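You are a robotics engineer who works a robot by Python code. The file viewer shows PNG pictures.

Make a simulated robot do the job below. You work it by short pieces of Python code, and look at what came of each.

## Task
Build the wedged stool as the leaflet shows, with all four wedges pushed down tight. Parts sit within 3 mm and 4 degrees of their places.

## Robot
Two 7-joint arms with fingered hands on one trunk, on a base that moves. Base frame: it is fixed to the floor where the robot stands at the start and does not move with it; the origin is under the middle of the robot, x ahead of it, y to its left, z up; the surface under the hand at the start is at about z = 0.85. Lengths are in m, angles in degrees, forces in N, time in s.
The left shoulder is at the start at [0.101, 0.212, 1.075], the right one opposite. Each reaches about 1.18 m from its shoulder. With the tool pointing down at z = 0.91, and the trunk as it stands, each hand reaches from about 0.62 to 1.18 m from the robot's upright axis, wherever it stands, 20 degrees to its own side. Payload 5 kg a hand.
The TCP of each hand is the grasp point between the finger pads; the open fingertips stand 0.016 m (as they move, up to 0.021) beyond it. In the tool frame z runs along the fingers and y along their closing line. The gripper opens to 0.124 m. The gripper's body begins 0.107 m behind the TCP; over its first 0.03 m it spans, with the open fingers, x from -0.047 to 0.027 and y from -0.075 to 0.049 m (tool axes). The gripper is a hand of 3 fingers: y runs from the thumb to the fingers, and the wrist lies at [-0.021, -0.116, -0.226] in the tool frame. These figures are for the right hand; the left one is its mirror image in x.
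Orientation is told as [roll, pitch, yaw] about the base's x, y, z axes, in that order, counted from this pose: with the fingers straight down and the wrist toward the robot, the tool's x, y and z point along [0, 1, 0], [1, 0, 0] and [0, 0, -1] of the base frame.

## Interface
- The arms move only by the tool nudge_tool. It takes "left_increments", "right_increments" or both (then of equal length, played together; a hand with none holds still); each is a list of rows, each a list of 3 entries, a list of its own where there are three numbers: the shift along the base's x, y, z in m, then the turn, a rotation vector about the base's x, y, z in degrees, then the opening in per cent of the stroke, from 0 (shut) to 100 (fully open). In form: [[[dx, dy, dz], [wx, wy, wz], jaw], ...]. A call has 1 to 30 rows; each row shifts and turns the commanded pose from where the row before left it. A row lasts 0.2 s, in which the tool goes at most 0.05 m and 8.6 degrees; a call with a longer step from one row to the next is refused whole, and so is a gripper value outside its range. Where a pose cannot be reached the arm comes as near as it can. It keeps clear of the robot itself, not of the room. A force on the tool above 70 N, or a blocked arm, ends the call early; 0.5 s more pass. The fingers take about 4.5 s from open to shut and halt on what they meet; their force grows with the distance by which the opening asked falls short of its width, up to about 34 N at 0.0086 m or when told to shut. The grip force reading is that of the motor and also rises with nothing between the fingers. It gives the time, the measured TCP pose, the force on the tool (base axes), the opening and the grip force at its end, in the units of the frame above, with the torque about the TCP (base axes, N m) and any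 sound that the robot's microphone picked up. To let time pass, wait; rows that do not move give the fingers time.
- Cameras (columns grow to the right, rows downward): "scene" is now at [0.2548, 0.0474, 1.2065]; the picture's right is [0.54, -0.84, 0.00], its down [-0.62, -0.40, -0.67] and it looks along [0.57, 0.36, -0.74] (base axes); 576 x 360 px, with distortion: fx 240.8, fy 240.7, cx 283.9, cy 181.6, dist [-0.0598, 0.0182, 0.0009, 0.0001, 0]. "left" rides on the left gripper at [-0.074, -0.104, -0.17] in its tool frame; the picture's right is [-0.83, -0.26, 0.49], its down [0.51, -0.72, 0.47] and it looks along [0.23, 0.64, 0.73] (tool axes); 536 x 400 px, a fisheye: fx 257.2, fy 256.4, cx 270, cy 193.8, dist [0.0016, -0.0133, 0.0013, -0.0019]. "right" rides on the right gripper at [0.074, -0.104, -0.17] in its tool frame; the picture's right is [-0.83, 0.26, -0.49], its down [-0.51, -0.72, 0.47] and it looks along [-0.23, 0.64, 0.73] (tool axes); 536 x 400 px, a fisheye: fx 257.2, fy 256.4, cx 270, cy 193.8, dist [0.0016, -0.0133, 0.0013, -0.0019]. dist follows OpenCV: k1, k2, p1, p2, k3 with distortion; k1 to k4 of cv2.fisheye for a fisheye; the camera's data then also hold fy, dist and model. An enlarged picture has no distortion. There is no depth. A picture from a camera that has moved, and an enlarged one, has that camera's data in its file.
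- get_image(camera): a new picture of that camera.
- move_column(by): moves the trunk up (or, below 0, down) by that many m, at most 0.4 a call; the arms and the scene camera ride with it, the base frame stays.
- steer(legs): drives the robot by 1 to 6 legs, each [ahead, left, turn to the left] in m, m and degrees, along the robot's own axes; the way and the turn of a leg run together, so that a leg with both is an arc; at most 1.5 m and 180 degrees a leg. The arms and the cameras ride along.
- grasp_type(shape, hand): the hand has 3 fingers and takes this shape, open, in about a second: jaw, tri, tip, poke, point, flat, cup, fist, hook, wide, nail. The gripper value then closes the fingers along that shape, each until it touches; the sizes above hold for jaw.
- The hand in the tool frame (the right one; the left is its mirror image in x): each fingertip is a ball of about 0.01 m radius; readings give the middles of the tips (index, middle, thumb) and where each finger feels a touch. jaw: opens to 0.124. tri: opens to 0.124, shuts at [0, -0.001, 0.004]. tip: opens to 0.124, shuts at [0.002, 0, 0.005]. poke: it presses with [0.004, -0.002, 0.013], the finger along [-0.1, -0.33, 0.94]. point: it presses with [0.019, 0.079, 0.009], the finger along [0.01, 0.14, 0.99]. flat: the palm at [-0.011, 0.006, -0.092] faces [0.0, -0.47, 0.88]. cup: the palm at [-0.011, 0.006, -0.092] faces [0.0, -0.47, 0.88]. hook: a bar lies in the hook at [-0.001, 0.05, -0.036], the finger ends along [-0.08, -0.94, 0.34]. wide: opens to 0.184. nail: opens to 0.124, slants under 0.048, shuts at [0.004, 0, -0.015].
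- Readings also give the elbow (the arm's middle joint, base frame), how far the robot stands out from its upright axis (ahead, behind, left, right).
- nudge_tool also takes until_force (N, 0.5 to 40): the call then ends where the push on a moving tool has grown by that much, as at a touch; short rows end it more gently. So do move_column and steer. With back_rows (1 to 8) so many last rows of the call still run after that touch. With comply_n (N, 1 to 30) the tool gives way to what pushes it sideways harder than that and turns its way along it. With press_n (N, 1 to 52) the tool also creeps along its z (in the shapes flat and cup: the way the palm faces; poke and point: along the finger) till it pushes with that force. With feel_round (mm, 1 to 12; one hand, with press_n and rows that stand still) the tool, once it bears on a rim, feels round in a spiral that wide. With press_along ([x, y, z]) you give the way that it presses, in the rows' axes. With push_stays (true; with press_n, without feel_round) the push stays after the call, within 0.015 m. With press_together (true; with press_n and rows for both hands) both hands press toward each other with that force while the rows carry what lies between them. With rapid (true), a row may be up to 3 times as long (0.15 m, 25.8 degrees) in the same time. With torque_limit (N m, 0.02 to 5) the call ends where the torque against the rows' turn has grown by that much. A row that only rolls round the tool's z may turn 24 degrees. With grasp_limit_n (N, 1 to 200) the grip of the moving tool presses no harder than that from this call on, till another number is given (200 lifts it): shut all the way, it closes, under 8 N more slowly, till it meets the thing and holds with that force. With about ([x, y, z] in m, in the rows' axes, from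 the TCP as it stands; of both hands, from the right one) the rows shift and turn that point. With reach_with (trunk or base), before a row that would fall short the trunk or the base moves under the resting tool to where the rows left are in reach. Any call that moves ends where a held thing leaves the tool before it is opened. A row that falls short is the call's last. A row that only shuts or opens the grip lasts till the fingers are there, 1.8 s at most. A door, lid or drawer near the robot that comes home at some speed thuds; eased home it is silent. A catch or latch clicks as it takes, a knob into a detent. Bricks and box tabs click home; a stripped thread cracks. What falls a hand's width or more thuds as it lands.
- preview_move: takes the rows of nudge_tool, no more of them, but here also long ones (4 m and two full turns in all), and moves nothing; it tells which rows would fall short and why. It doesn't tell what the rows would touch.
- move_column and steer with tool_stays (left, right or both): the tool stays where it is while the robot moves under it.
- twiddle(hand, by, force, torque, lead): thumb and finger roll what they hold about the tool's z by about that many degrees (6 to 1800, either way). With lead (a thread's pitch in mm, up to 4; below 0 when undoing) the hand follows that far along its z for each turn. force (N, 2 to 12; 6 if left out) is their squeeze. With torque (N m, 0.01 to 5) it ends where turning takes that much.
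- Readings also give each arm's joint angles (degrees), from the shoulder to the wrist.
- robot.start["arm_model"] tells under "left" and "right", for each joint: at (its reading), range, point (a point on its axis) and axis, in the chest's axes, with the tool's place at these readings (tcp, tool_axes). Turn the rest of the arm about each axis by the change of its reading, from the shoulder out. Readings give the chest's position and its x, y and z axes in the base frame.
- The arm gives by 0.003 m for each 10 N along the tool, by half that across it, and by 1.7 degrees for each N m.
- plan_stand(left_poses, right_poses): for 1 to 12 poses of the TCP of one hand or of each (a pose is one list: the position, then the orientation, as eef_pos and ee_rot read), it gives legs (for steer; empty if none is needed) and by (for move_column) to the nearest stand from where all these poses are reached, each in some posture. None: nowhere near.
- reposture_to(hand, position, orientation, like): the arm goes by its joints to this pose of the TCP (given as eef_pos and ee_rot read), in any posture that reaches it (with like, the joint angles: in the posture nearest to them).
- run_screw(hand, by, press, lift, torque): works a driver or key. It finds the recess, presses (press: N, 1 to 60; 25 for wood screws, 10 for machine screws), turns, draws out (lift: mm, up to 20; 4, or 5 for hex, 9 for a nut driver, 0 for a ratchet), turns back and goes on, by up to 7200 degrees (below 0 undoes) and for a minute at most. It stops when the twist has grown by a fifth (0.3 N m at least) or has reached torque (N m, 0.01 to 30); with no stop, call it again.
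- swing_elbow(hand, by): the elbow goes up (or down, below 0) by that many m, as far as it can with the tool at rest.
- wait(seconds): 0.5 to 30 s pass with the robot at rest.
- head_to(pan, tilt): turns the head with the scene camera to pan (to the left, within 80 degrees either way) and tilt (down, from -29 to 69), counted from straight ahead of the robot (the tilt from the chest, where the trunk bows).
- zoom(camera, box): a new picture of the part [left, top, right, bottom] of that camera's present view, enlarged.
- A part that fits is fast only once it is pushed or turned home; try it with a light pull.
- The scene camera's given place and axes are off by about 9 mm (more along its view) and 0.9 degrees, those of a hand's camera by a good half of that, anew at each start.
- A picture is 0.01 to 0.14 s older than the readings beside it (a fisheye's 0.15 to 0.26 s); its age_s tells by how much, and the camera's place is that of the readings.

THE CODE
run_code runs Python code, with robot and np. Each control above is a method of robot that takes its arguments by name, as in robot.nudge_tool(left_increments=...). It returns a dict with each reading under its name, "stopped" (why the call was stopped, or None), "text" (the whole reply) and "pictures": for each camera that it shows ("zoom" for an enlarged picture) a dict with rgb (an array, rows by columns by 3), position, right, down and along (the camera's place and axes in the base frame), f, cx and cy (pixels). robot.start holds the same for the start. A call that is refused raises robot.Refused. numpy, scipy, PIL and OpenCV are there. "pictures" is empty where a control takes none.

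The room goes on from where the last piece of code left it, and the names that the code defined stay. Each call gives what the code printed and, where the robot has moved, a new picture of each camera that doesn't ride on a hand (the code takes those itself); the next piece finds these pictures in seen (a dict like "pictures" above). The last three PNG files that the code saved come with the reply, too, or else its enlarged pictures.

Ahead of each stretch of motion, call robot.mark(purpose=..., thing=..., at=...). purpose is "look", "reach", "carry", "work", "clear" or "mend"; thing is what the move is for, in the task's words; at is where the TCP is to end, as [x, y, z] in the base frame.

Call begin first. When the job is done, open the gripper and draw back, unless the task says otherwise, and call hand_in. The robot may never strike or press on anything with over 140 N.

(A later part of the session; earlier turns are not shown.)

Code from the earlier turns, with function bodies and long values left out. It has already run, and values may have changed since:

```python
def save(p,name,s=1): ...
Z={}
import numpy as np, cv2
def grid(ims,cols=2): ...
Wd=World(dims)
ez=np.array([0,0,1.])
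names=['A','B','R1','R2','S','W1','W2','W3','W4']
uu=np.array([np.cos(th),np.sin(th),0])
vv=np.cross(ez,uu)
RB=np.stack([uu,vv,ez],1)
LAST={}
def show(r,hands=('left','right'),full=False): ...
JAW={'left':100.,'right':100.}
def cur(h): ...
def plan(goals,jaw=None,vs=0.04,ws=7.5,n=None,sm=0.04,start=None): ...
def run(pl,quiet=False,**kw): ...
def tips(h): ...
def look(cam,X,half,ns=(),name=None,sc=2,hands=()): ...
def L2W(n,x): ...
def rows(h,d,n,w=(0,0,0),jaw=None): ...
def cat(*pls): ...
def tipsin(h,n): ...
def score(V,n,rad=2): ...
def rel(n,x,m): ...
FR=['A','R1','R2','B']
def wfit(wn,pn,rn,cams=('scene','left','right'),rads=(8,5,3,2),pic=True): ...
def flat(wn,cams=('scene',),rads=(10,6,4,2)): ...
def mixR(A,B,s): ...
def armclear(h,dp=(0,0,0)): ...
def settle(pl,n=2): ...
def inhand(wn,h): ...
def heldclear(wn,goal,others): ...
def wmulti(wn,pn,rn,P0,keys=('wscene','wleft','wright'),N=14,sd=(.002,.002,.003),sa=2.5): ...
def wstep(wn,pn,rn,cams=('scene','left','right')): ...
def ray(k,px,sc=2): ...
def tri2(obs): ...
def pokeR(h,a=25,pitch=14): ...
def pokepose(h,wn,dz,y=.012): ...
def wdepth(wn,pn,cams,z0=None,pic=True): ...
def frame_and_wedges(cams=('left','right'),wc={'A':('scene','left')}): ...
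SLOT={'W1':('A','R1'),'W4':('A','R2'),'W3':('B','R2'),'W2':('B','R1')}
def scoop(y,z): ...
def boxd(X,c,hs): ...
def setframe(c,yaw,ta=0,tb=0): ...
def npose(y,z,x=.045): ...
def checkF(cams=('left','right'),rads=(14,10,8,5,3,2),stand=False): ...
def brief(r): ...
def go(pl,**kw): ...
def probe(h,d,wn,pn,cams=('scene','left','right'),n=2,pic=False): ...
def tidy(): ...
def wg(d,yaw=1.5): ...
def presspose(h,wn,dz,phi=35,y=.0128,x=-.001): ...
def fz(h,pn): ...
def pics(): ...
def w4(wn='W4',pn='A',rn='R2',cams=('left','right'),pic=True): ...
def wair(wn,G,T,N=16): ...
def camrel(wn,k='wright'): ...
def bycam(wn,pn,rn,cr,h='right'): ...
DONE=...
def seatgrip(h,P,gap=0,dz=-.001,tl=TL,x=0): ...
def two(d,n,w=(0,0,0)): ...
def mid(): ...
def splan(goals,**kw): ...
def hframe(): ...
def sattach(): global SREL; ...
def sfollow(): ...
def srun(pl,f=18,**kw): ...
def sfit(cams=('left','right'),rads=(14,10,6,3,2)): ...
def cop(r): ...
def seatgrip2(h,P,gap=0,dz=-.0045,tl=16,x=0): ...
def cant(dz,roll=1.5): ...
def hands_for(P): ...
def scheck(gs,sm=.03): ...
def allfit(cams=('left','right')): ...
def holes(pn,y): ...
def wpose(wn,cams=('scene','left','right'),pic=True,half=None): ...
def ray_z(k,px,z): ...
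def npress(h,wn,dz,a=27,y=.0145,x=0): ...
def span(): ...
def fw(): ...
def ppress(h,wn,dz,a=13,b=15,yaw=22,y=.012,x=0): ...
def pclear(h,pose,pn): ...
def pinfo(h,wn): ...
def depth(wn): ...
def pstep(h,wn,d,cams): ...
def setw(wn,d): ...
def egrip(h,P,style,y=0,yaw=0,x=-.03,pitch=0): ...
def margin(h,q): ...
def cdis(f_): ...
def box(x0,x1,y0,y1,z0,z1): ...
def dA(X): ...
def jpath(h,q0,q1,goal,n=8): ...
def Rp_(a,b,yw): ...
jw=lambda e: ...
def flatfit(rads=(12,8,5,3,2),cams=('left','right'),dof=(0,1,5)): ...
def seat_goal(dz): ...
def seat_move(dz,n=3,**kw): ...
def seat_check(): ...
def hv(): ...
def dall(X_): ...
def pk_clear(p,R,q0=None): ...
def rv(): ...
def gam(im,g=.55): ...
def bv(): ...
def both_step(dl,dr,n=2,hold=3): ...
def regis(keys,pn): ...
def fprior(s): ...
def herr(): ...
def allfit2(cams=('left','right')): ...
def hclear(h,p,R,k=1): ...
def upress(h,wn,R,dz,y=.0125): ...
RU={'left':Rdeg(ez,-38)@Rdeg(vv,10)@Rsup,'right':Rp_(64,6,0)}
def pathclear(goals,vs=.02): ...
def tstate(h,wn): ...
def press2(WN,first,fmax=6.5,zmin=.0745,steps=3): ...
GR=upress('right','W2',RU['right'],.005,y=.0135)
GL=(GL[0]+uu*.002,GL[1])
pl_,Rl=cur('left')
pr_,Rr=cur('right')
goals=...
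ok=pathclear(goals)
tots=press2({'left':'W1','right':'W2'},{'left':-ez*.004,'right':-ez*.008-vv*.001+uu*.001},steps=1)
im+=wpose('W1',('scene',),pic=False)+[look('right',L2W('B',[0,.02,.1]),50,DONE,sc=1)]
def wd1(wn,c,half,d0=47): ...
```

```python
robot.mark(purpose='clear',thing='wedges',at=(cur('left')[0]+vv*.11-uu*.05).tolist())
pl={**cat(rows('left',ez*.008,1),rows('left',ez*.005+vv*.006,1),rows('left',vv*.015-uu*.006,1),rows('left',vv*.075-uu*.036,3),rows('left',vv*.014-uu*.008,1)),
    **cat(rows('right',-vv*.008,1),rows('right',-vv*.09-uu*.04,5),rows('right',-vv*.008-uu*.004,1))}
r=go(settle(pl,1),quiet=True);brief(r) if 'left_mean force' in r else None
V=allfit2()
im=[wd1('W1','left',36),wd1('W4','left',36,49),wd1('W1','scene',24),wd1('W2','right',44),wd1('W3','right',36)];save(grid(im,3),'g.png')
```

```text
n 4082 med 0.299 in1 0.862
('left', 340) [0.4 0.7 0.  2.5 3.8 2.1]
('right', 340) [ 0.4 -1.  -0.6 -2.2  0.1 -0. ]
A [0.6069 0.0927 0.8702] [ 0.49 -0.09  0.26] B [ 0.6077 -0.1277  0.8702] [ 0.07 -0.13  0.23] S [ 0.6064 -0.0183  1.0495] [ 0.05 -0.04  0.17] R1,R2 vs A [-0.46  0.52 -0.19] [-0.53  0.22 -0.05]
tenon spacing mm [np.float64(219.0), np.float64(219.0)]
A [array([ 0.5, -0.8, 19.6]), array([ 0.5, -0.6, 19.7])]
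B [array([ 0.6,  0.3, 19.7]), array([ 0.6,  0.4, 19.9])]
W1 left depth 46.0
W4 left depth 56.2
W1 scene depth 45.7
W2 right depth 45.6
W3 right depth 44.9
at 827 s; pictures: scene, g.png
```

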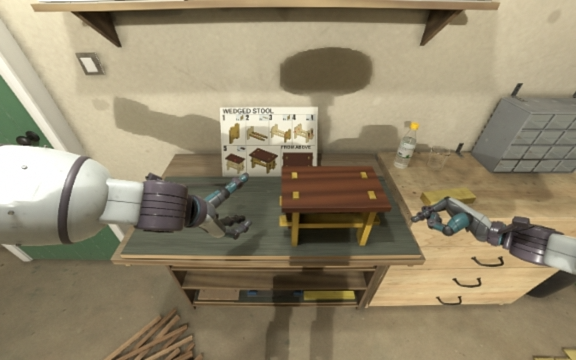

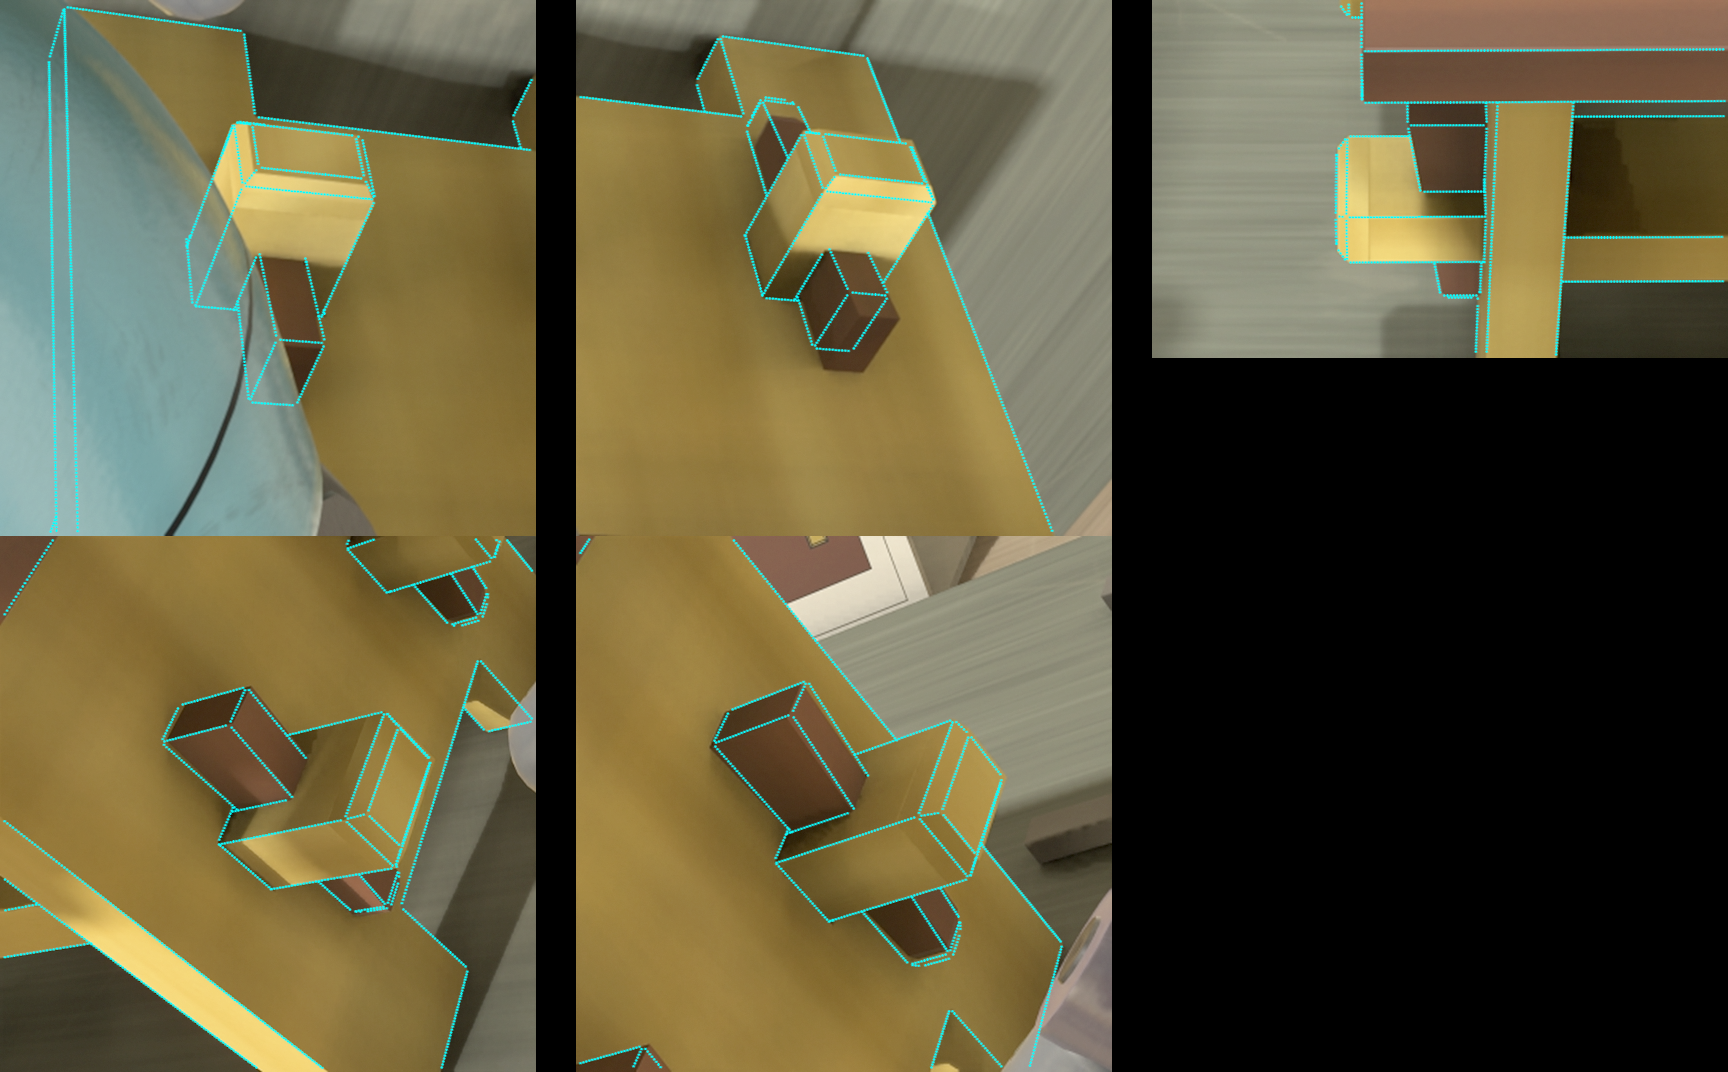

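```python
setw('W4',50)
im=wpose('W4',('left',),pic=False)+wpose('W1',('scene','left'),pic=False)+wpose('W2',('right',),pic=False,half={'right':44})+wpose('W3',('right',),pic=False,half={'right':36})
save(grid([gam(i,.7) for i in im],3),'g.png')
for n in ('R1','R2'): print(n,'shoulder gaps mm',np.round([-(rel(n,[0,.1007,0],'A')[1]+.009)*1000,-(rel(n,[0,-.1007,0],'B')[1]+.009)*1000],1))
```

```text
W4 tip edge vs slot mm [  0.3   0.5 -50.3] head [ 1.  -0.1 19.7] ang [0.46 0.6  0.51]
W1 tip edge vs slot mm [ -0.2  -0.1 -44.6] head [-0.6 -0.2 25.4] ang [ 0.03 -0.35 -0.19]
W2 tip edge vs slot mm [  0.6  -0.1 -46.4] head [-1.   0.1 23.6] ang [-0.15 -1.36 -0.26]
W3 tip edge vs slot mm [ -1.9  -0.3 -44.2] head [ 1.4 -0.1 25.8] ang [-0.17  2.68 -0.59]
R1 shoulder gaps mm [-0.   0.4]
R2 shoulder gaps mm [-0.   0.4]
at 837 s; pictures: g.png
```

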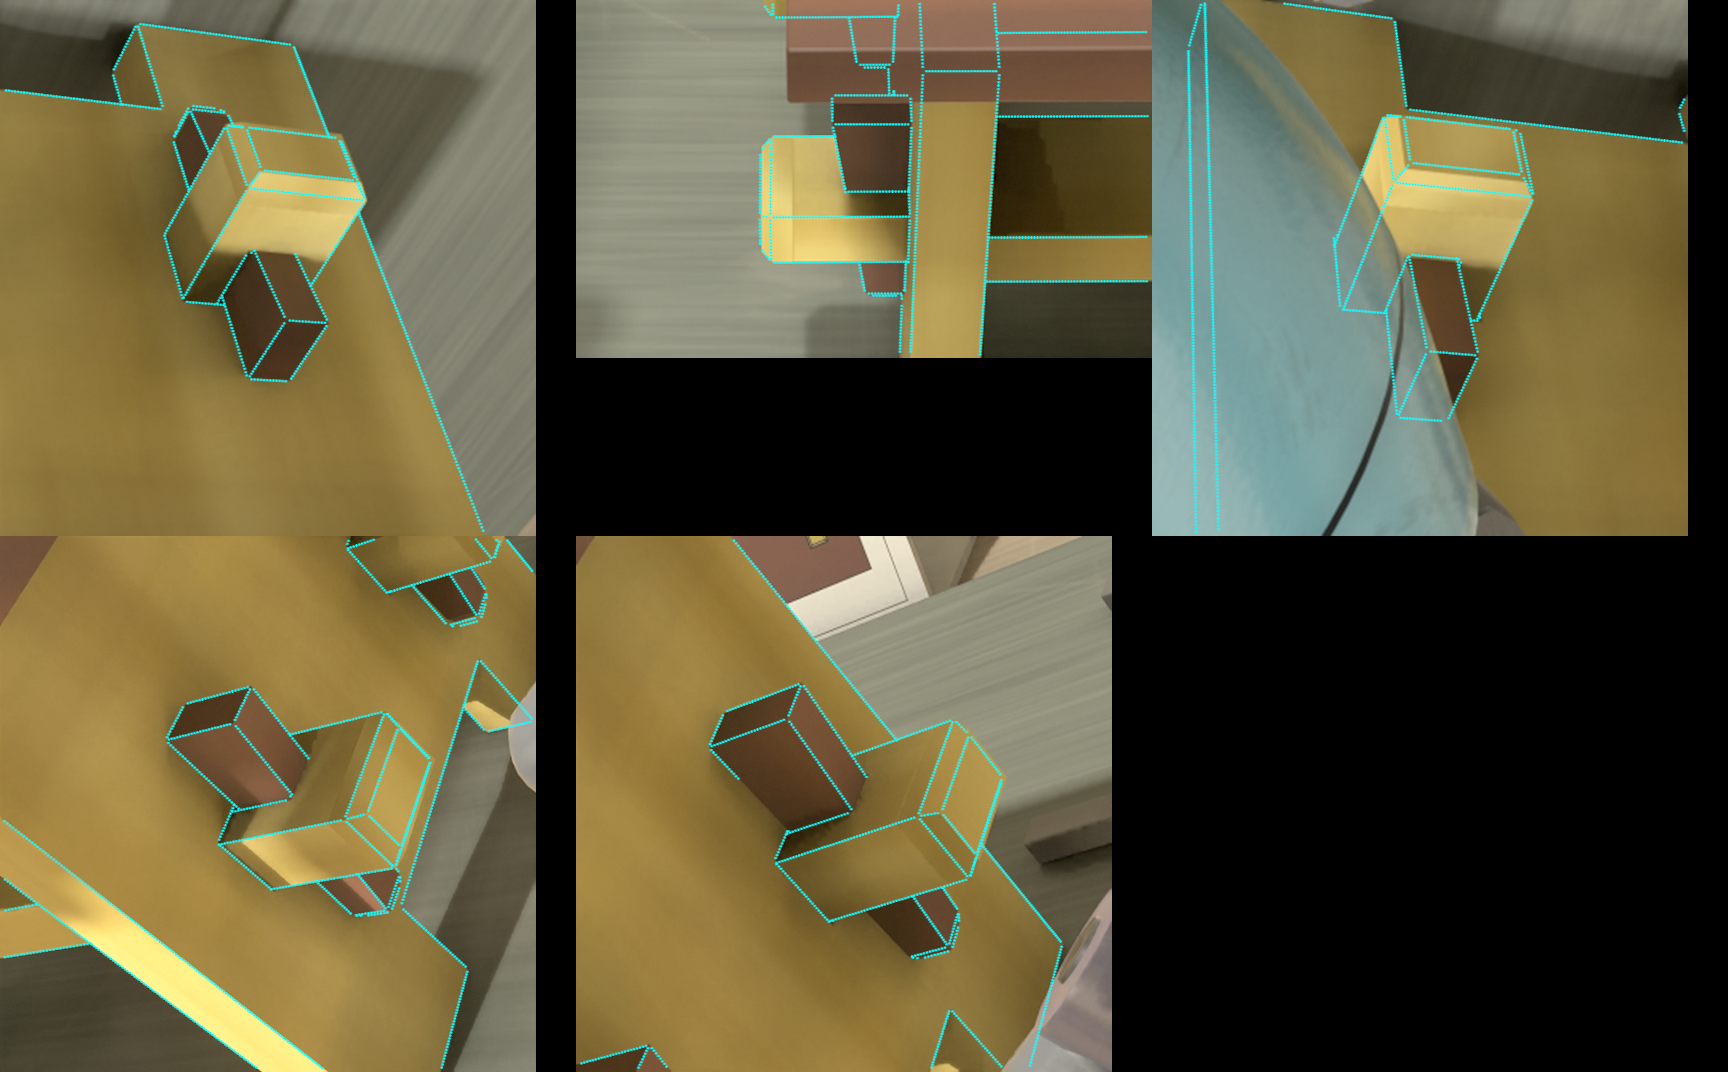

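```python
im=[wd1('W1','left',36),wd1('W1','scene',24),wd1('W2','right',44),wd1('W3','right',36)]
im+=[gam(look('scene',L2W('A',[-.045,.02,.085]),24,(),sc=1),.7),gam(look('right',L2W('B',[-.045,.022,.09]),20,(),sc=1),.7)];save(grid(im,3),'g.png')
```

```text
W1 left depth 46.0
W1 scene depth 45.7
W2 right depth 45.6
W3 right depth 44.9
at 845 s; pictures: g.png
```

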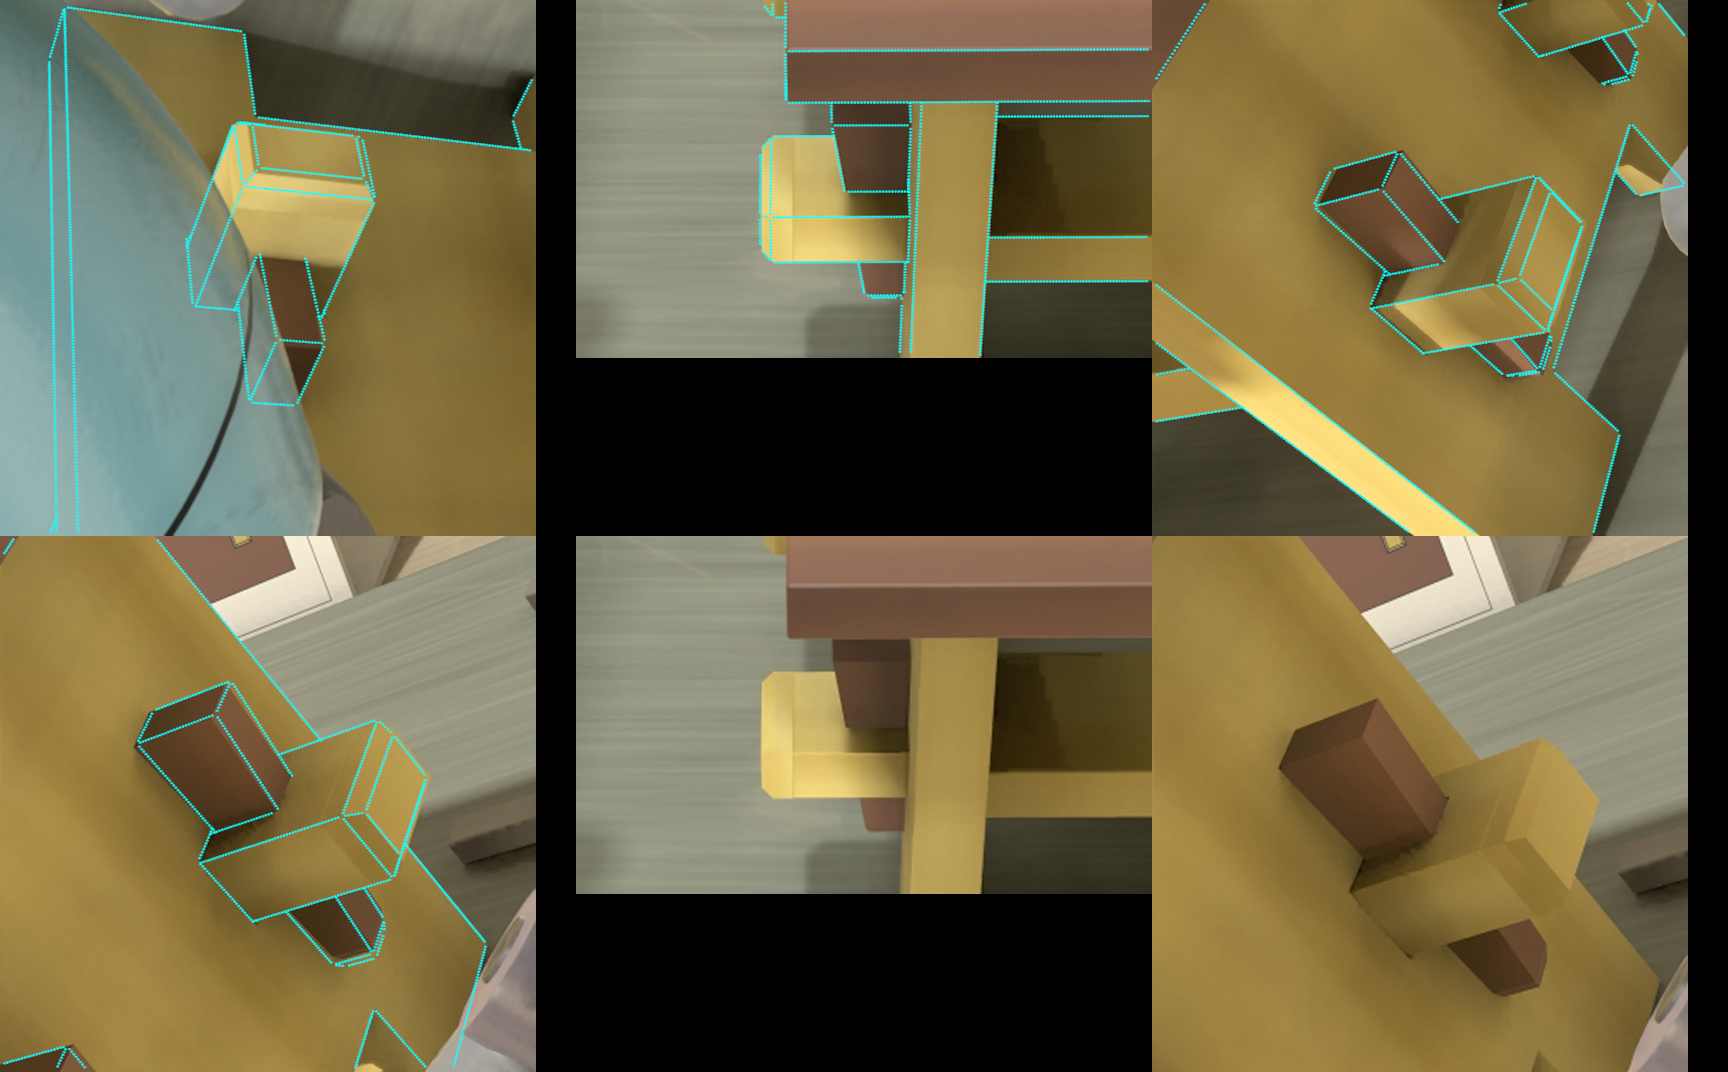

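```python
GR=upress('right','W3',RU['right'],.003,y=.0128);GR=(GR[0]-uu*.001,GR[1])
goals={'right':[(GR[0]-vv*.03+ez*.004,GR[1]),GR]}
assert pathclear(goals)
robot.mark(purpose='reach',thing='wedge',at=GR[0].tolist())
r=go(settle(plan(goals,vs=.025),2),quiet=True);z,F=tstate('right','W3');t=tipsin('right','W3')[0]
assert abs(t[0])<.005 and .008<t[1]<.018
robot.mark(purpose='work',thing='wedge',at=(GR[0]-ez*.008).tolist())
d=Wd.obj['W3'][0]@np.array([-t[0]*.7,(.012-t[1])*.7,0])-ez*(z-.0805+.005)
tots=press2({'right':'W3'},{'right':d},fmax=15,zmin=.076,steps=3);print(tots)
```

```text
right [0.0857, 0.0798, 0.0744, 0.0698, 0.0658, 0.062, 0.0583, 0.0547, 0.0517, 0.05, 0.0496, 0.0467, 0.0435, 0.0393, 0.0324, 0.0259, 0.0205, 0.0149, 0.0085, 0.0041, 0.0028]
right W3 tip [0.0036 0.0125 0.0835] F [ 0.2 -0.2  0.1] touch [None, None, None]
right W3 tip [0.0024 0.0125 0.0817] F [-0.7 -2.2 10.6] touch [[-0.0031, 0.0076, 0.0717], None, None]
right W3 tip [0.0028 0.0131 0.0823] F [-1.8 -1.1 16.2] touch [[-0.0023, 0.0073, 0.0705], None, None]
{'right': np.float64(0.010446346785067909)}
at 851 s; pictures: scene
```

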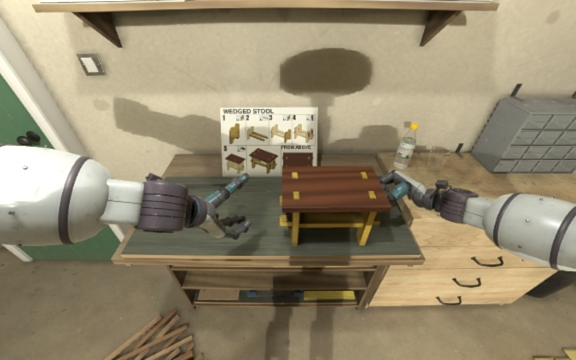

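```python
robot.mark(purpose='clear',thing='wedge',at=(cur('right')[0]-vv*.115-uu*.12).tolist())
pl=cat(rows('right',ez*.009,1),rows('right',ez*.004-vv*.007,1),rows('right',-vv*.018-uu*.008,1),rows('right',-vv*.08-uu*.098,4),rows('right',-vv*.01-uu*.014,1))
r=go(pl,quiet=True);show(r)
V=allfit2()
im=[wd1('W1','left',36),wd1('W1','scene',24),wd1('W2','right',44),wd1('W3','right',36)];setw('W4',50);im+=[gam(i,.7) for i in wpose('W4',('left',),pic=False)]
im+=[look('scene',L2W('S',[0,0,-.08]),75,(),sc=1)];save(grid(im,3),'g.png')
for n in ('R1','R2'): print(n,'shoulder gaps mm',np.round([-(rel(n,[0,.1007,0],'A')[1]+.009)*1000,-(rel(n,[0,-.1007,0],'B')[1]+.009)*1000],1))
print('clear',hclear('left',*cur('left'),0),hclear('right',*cur('right'),0))
```

```text
left uvz [0.5282 0.2341 1.07  ] rot [0.4, 80.1, 154.7] F [-0.  -1.1 -0.6] M [ 0.    0.   -0.03] gap 0.117 gf 0.1 q [114.6, 56.8, -126.6, 130.7, 36.9, -36.8, -116.4] elb [0.21 0.72 1.41]
right uvz [ 0.528  -0.2692  0.9976] rot [64.0, -2.4, 6.8] F [-0.5 -0.3 -0.4] M [ 0.02 -0.02  0.  ] gap 0.0 gf 0.0 q [61.3, 80.8, -81.5, 97.2, 8.6, 25.1, 131.7] elb [ 0.02 -0.56  1.3 ]
   | right joints allow a turn about the tool's z of: [10.0, -330.0]
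n 4132 med 0.268 in1 0.879
('left', 354) [ 0.6 -0.1 -0.6  2.   3.   1.6]
('right', 354) [ 0.  -1.  -1.1 -2.5  0.1 -0.3]
A [0.6067 0.0929 0.8702] [ 0.57 -0.04  0.34] B [ 0.6075 -0.1279  0.8702] [-0.03 -0.05  0.09] S [ 0.6065 -0.0183  1.0494] [-0.01 -0.05  0.12] R1,R2 vs A [-0.37  0.36 -0.22] [-0.61  0.11 -0.06]
tenon spacing mm [np.float64(218.7), np.float64(219.1)]
A [array([ 0.3, -1. , 19.8]), array([ 0.3, -0.6, 19.8])]
B [array([ 0.6,  0.5, 19.8]), array([ 0.6,  0.4, 19.8])]
W1 left depth 45.5
W1 scene depth 45.3
W2 right depth 45.4
W3 right depth 44.9
W4 tip edge vs slot mm [  0.1   0.7 -50. ] head [ 1.1 -0.2 20. ] ang [0.71 0.89 0.48]
R1 shoulder gaps mm [0.1 0.3]
R2 shoulder gaps mm [0.  0.7]
clear 0.093 0.0901
at 866 s; pictures: scene, g.png
```

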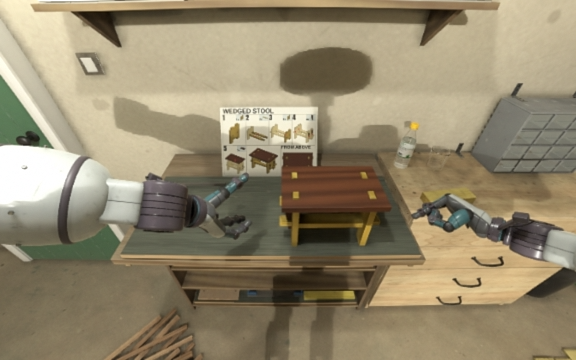

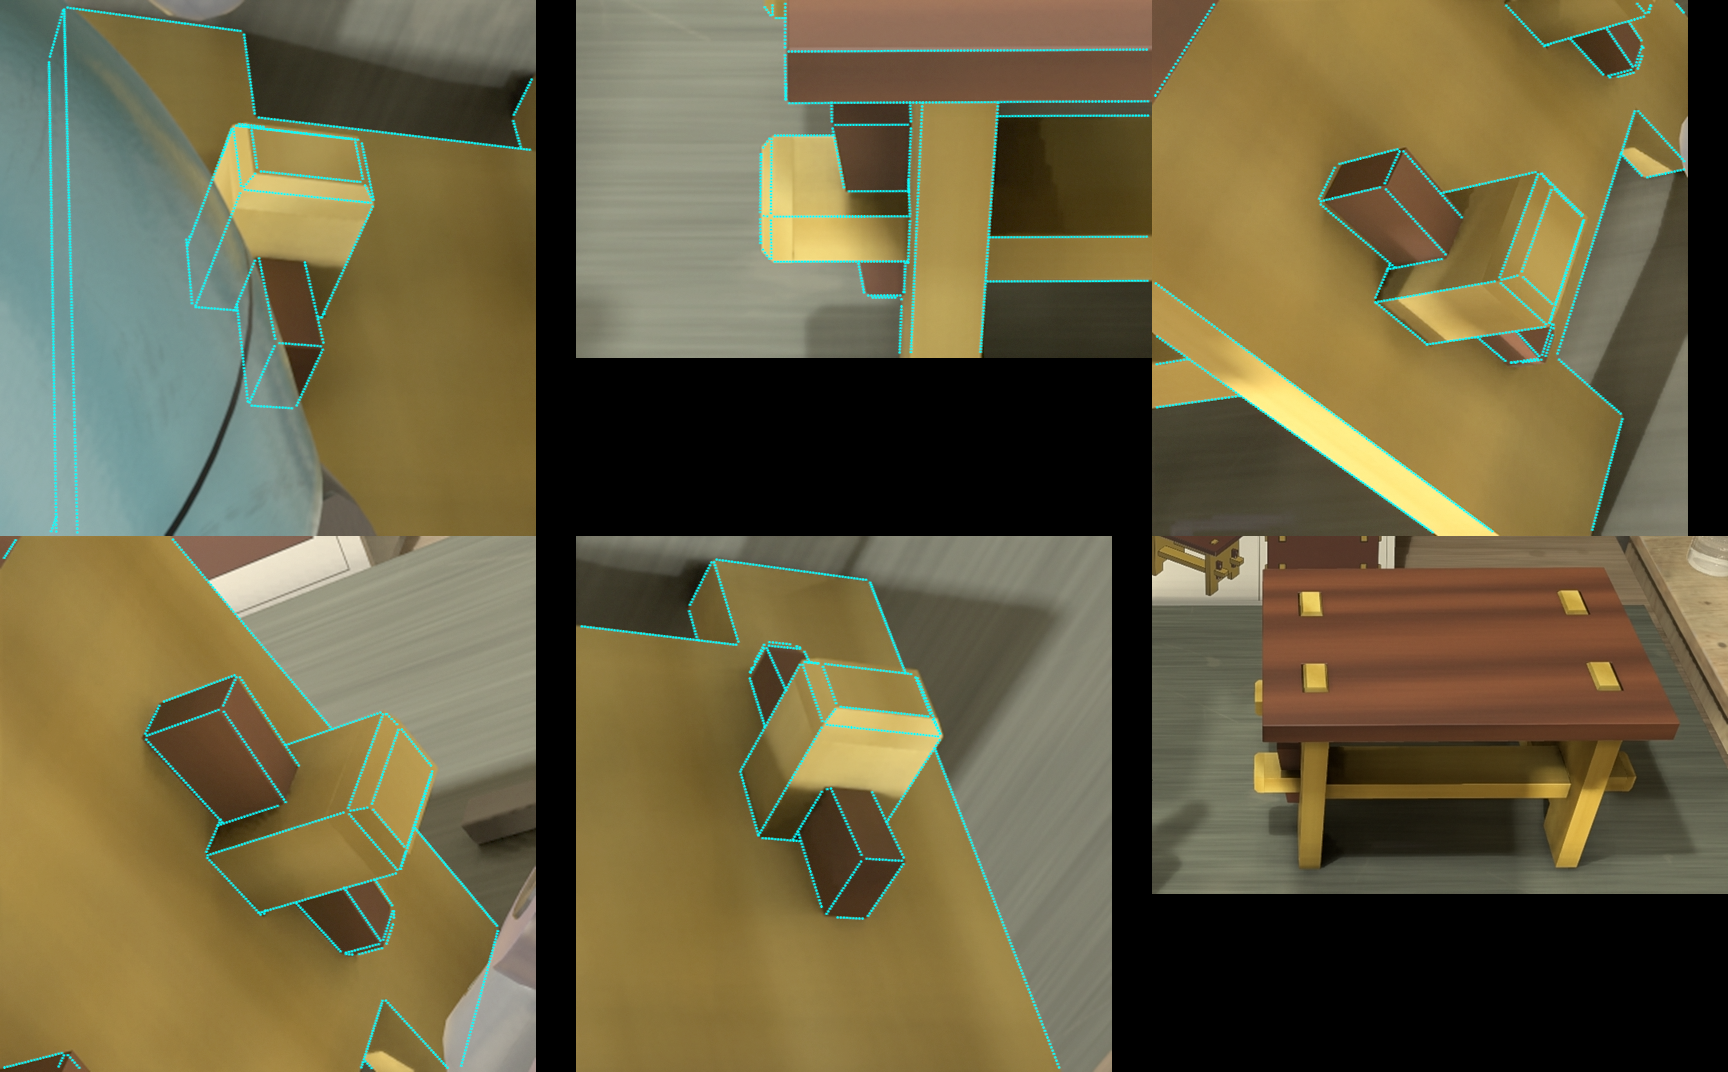

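```python
robot.mark(purpose='clear',thing='stool',at=cur('right')[0].tolist())
r=robot.grasp_type(shape='jaw',hand='right');LAST.update(r);JAW['right']=100;show(r);print(r['right_fingertips'],np.round(tips('right')@RB,3))
save(look('scene',L2W('S',[0,-.03,-.08]),130,(),sc=2),'g.png')
```

```text
left uvz [0.5284 0.2339 1.0695] rot [0.5, 80.0, 154.8] F [-0.9  0.9  0.1] M [ 0.    0.   -0.02] gap 0.117 gf 0.1 q [114.6, 56.8, -126.6, 130.7, 36.9, -36.8, -116.3] elb [0.21 0.72 1.41]
right uvz [ 0.5293 -0.2684  0.9969] rot [64.2, -2.4, 7.0] F [0.3 0.3 0.9] M [ 0.02 -0.01 -0.01] gap 0.1162 gf 0.1 q [61.4, 80.7, -81.6, 97.1, 8.4, 25.2, 131.9] elb [ 0.02 -0.56  1.29]
[[0.0063, 0.0669, 0.0054], [-0.0158, 0.0691, 0.005], [0.0011, -0.0681, 0.0031]] [[ 0.596 -0.267  1.003]
 [ 0.599 -0.277  0.983]
 [ 0.462 -0.259  0.994]]
at 868 s; pictures: scene, g.png
```

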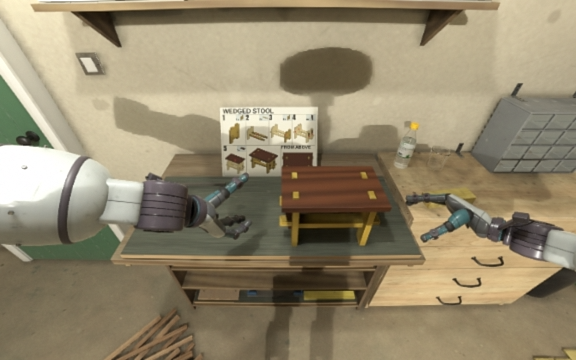

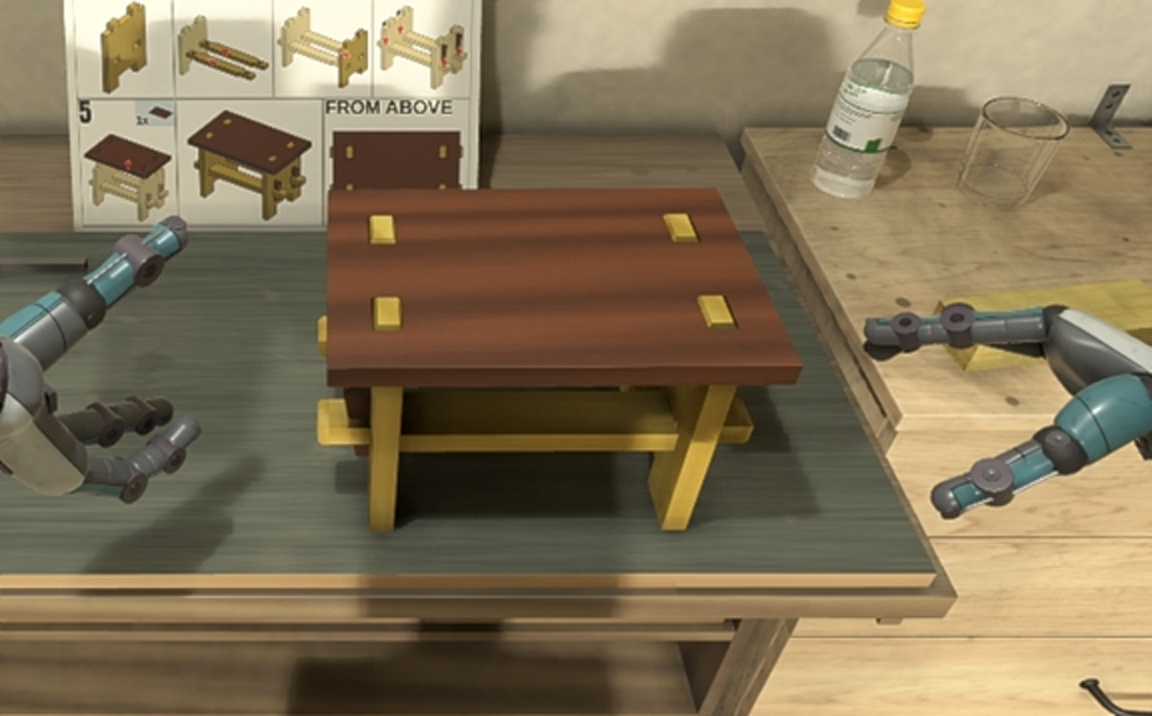

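Request:
hand_in()

```text
Handed in.
```

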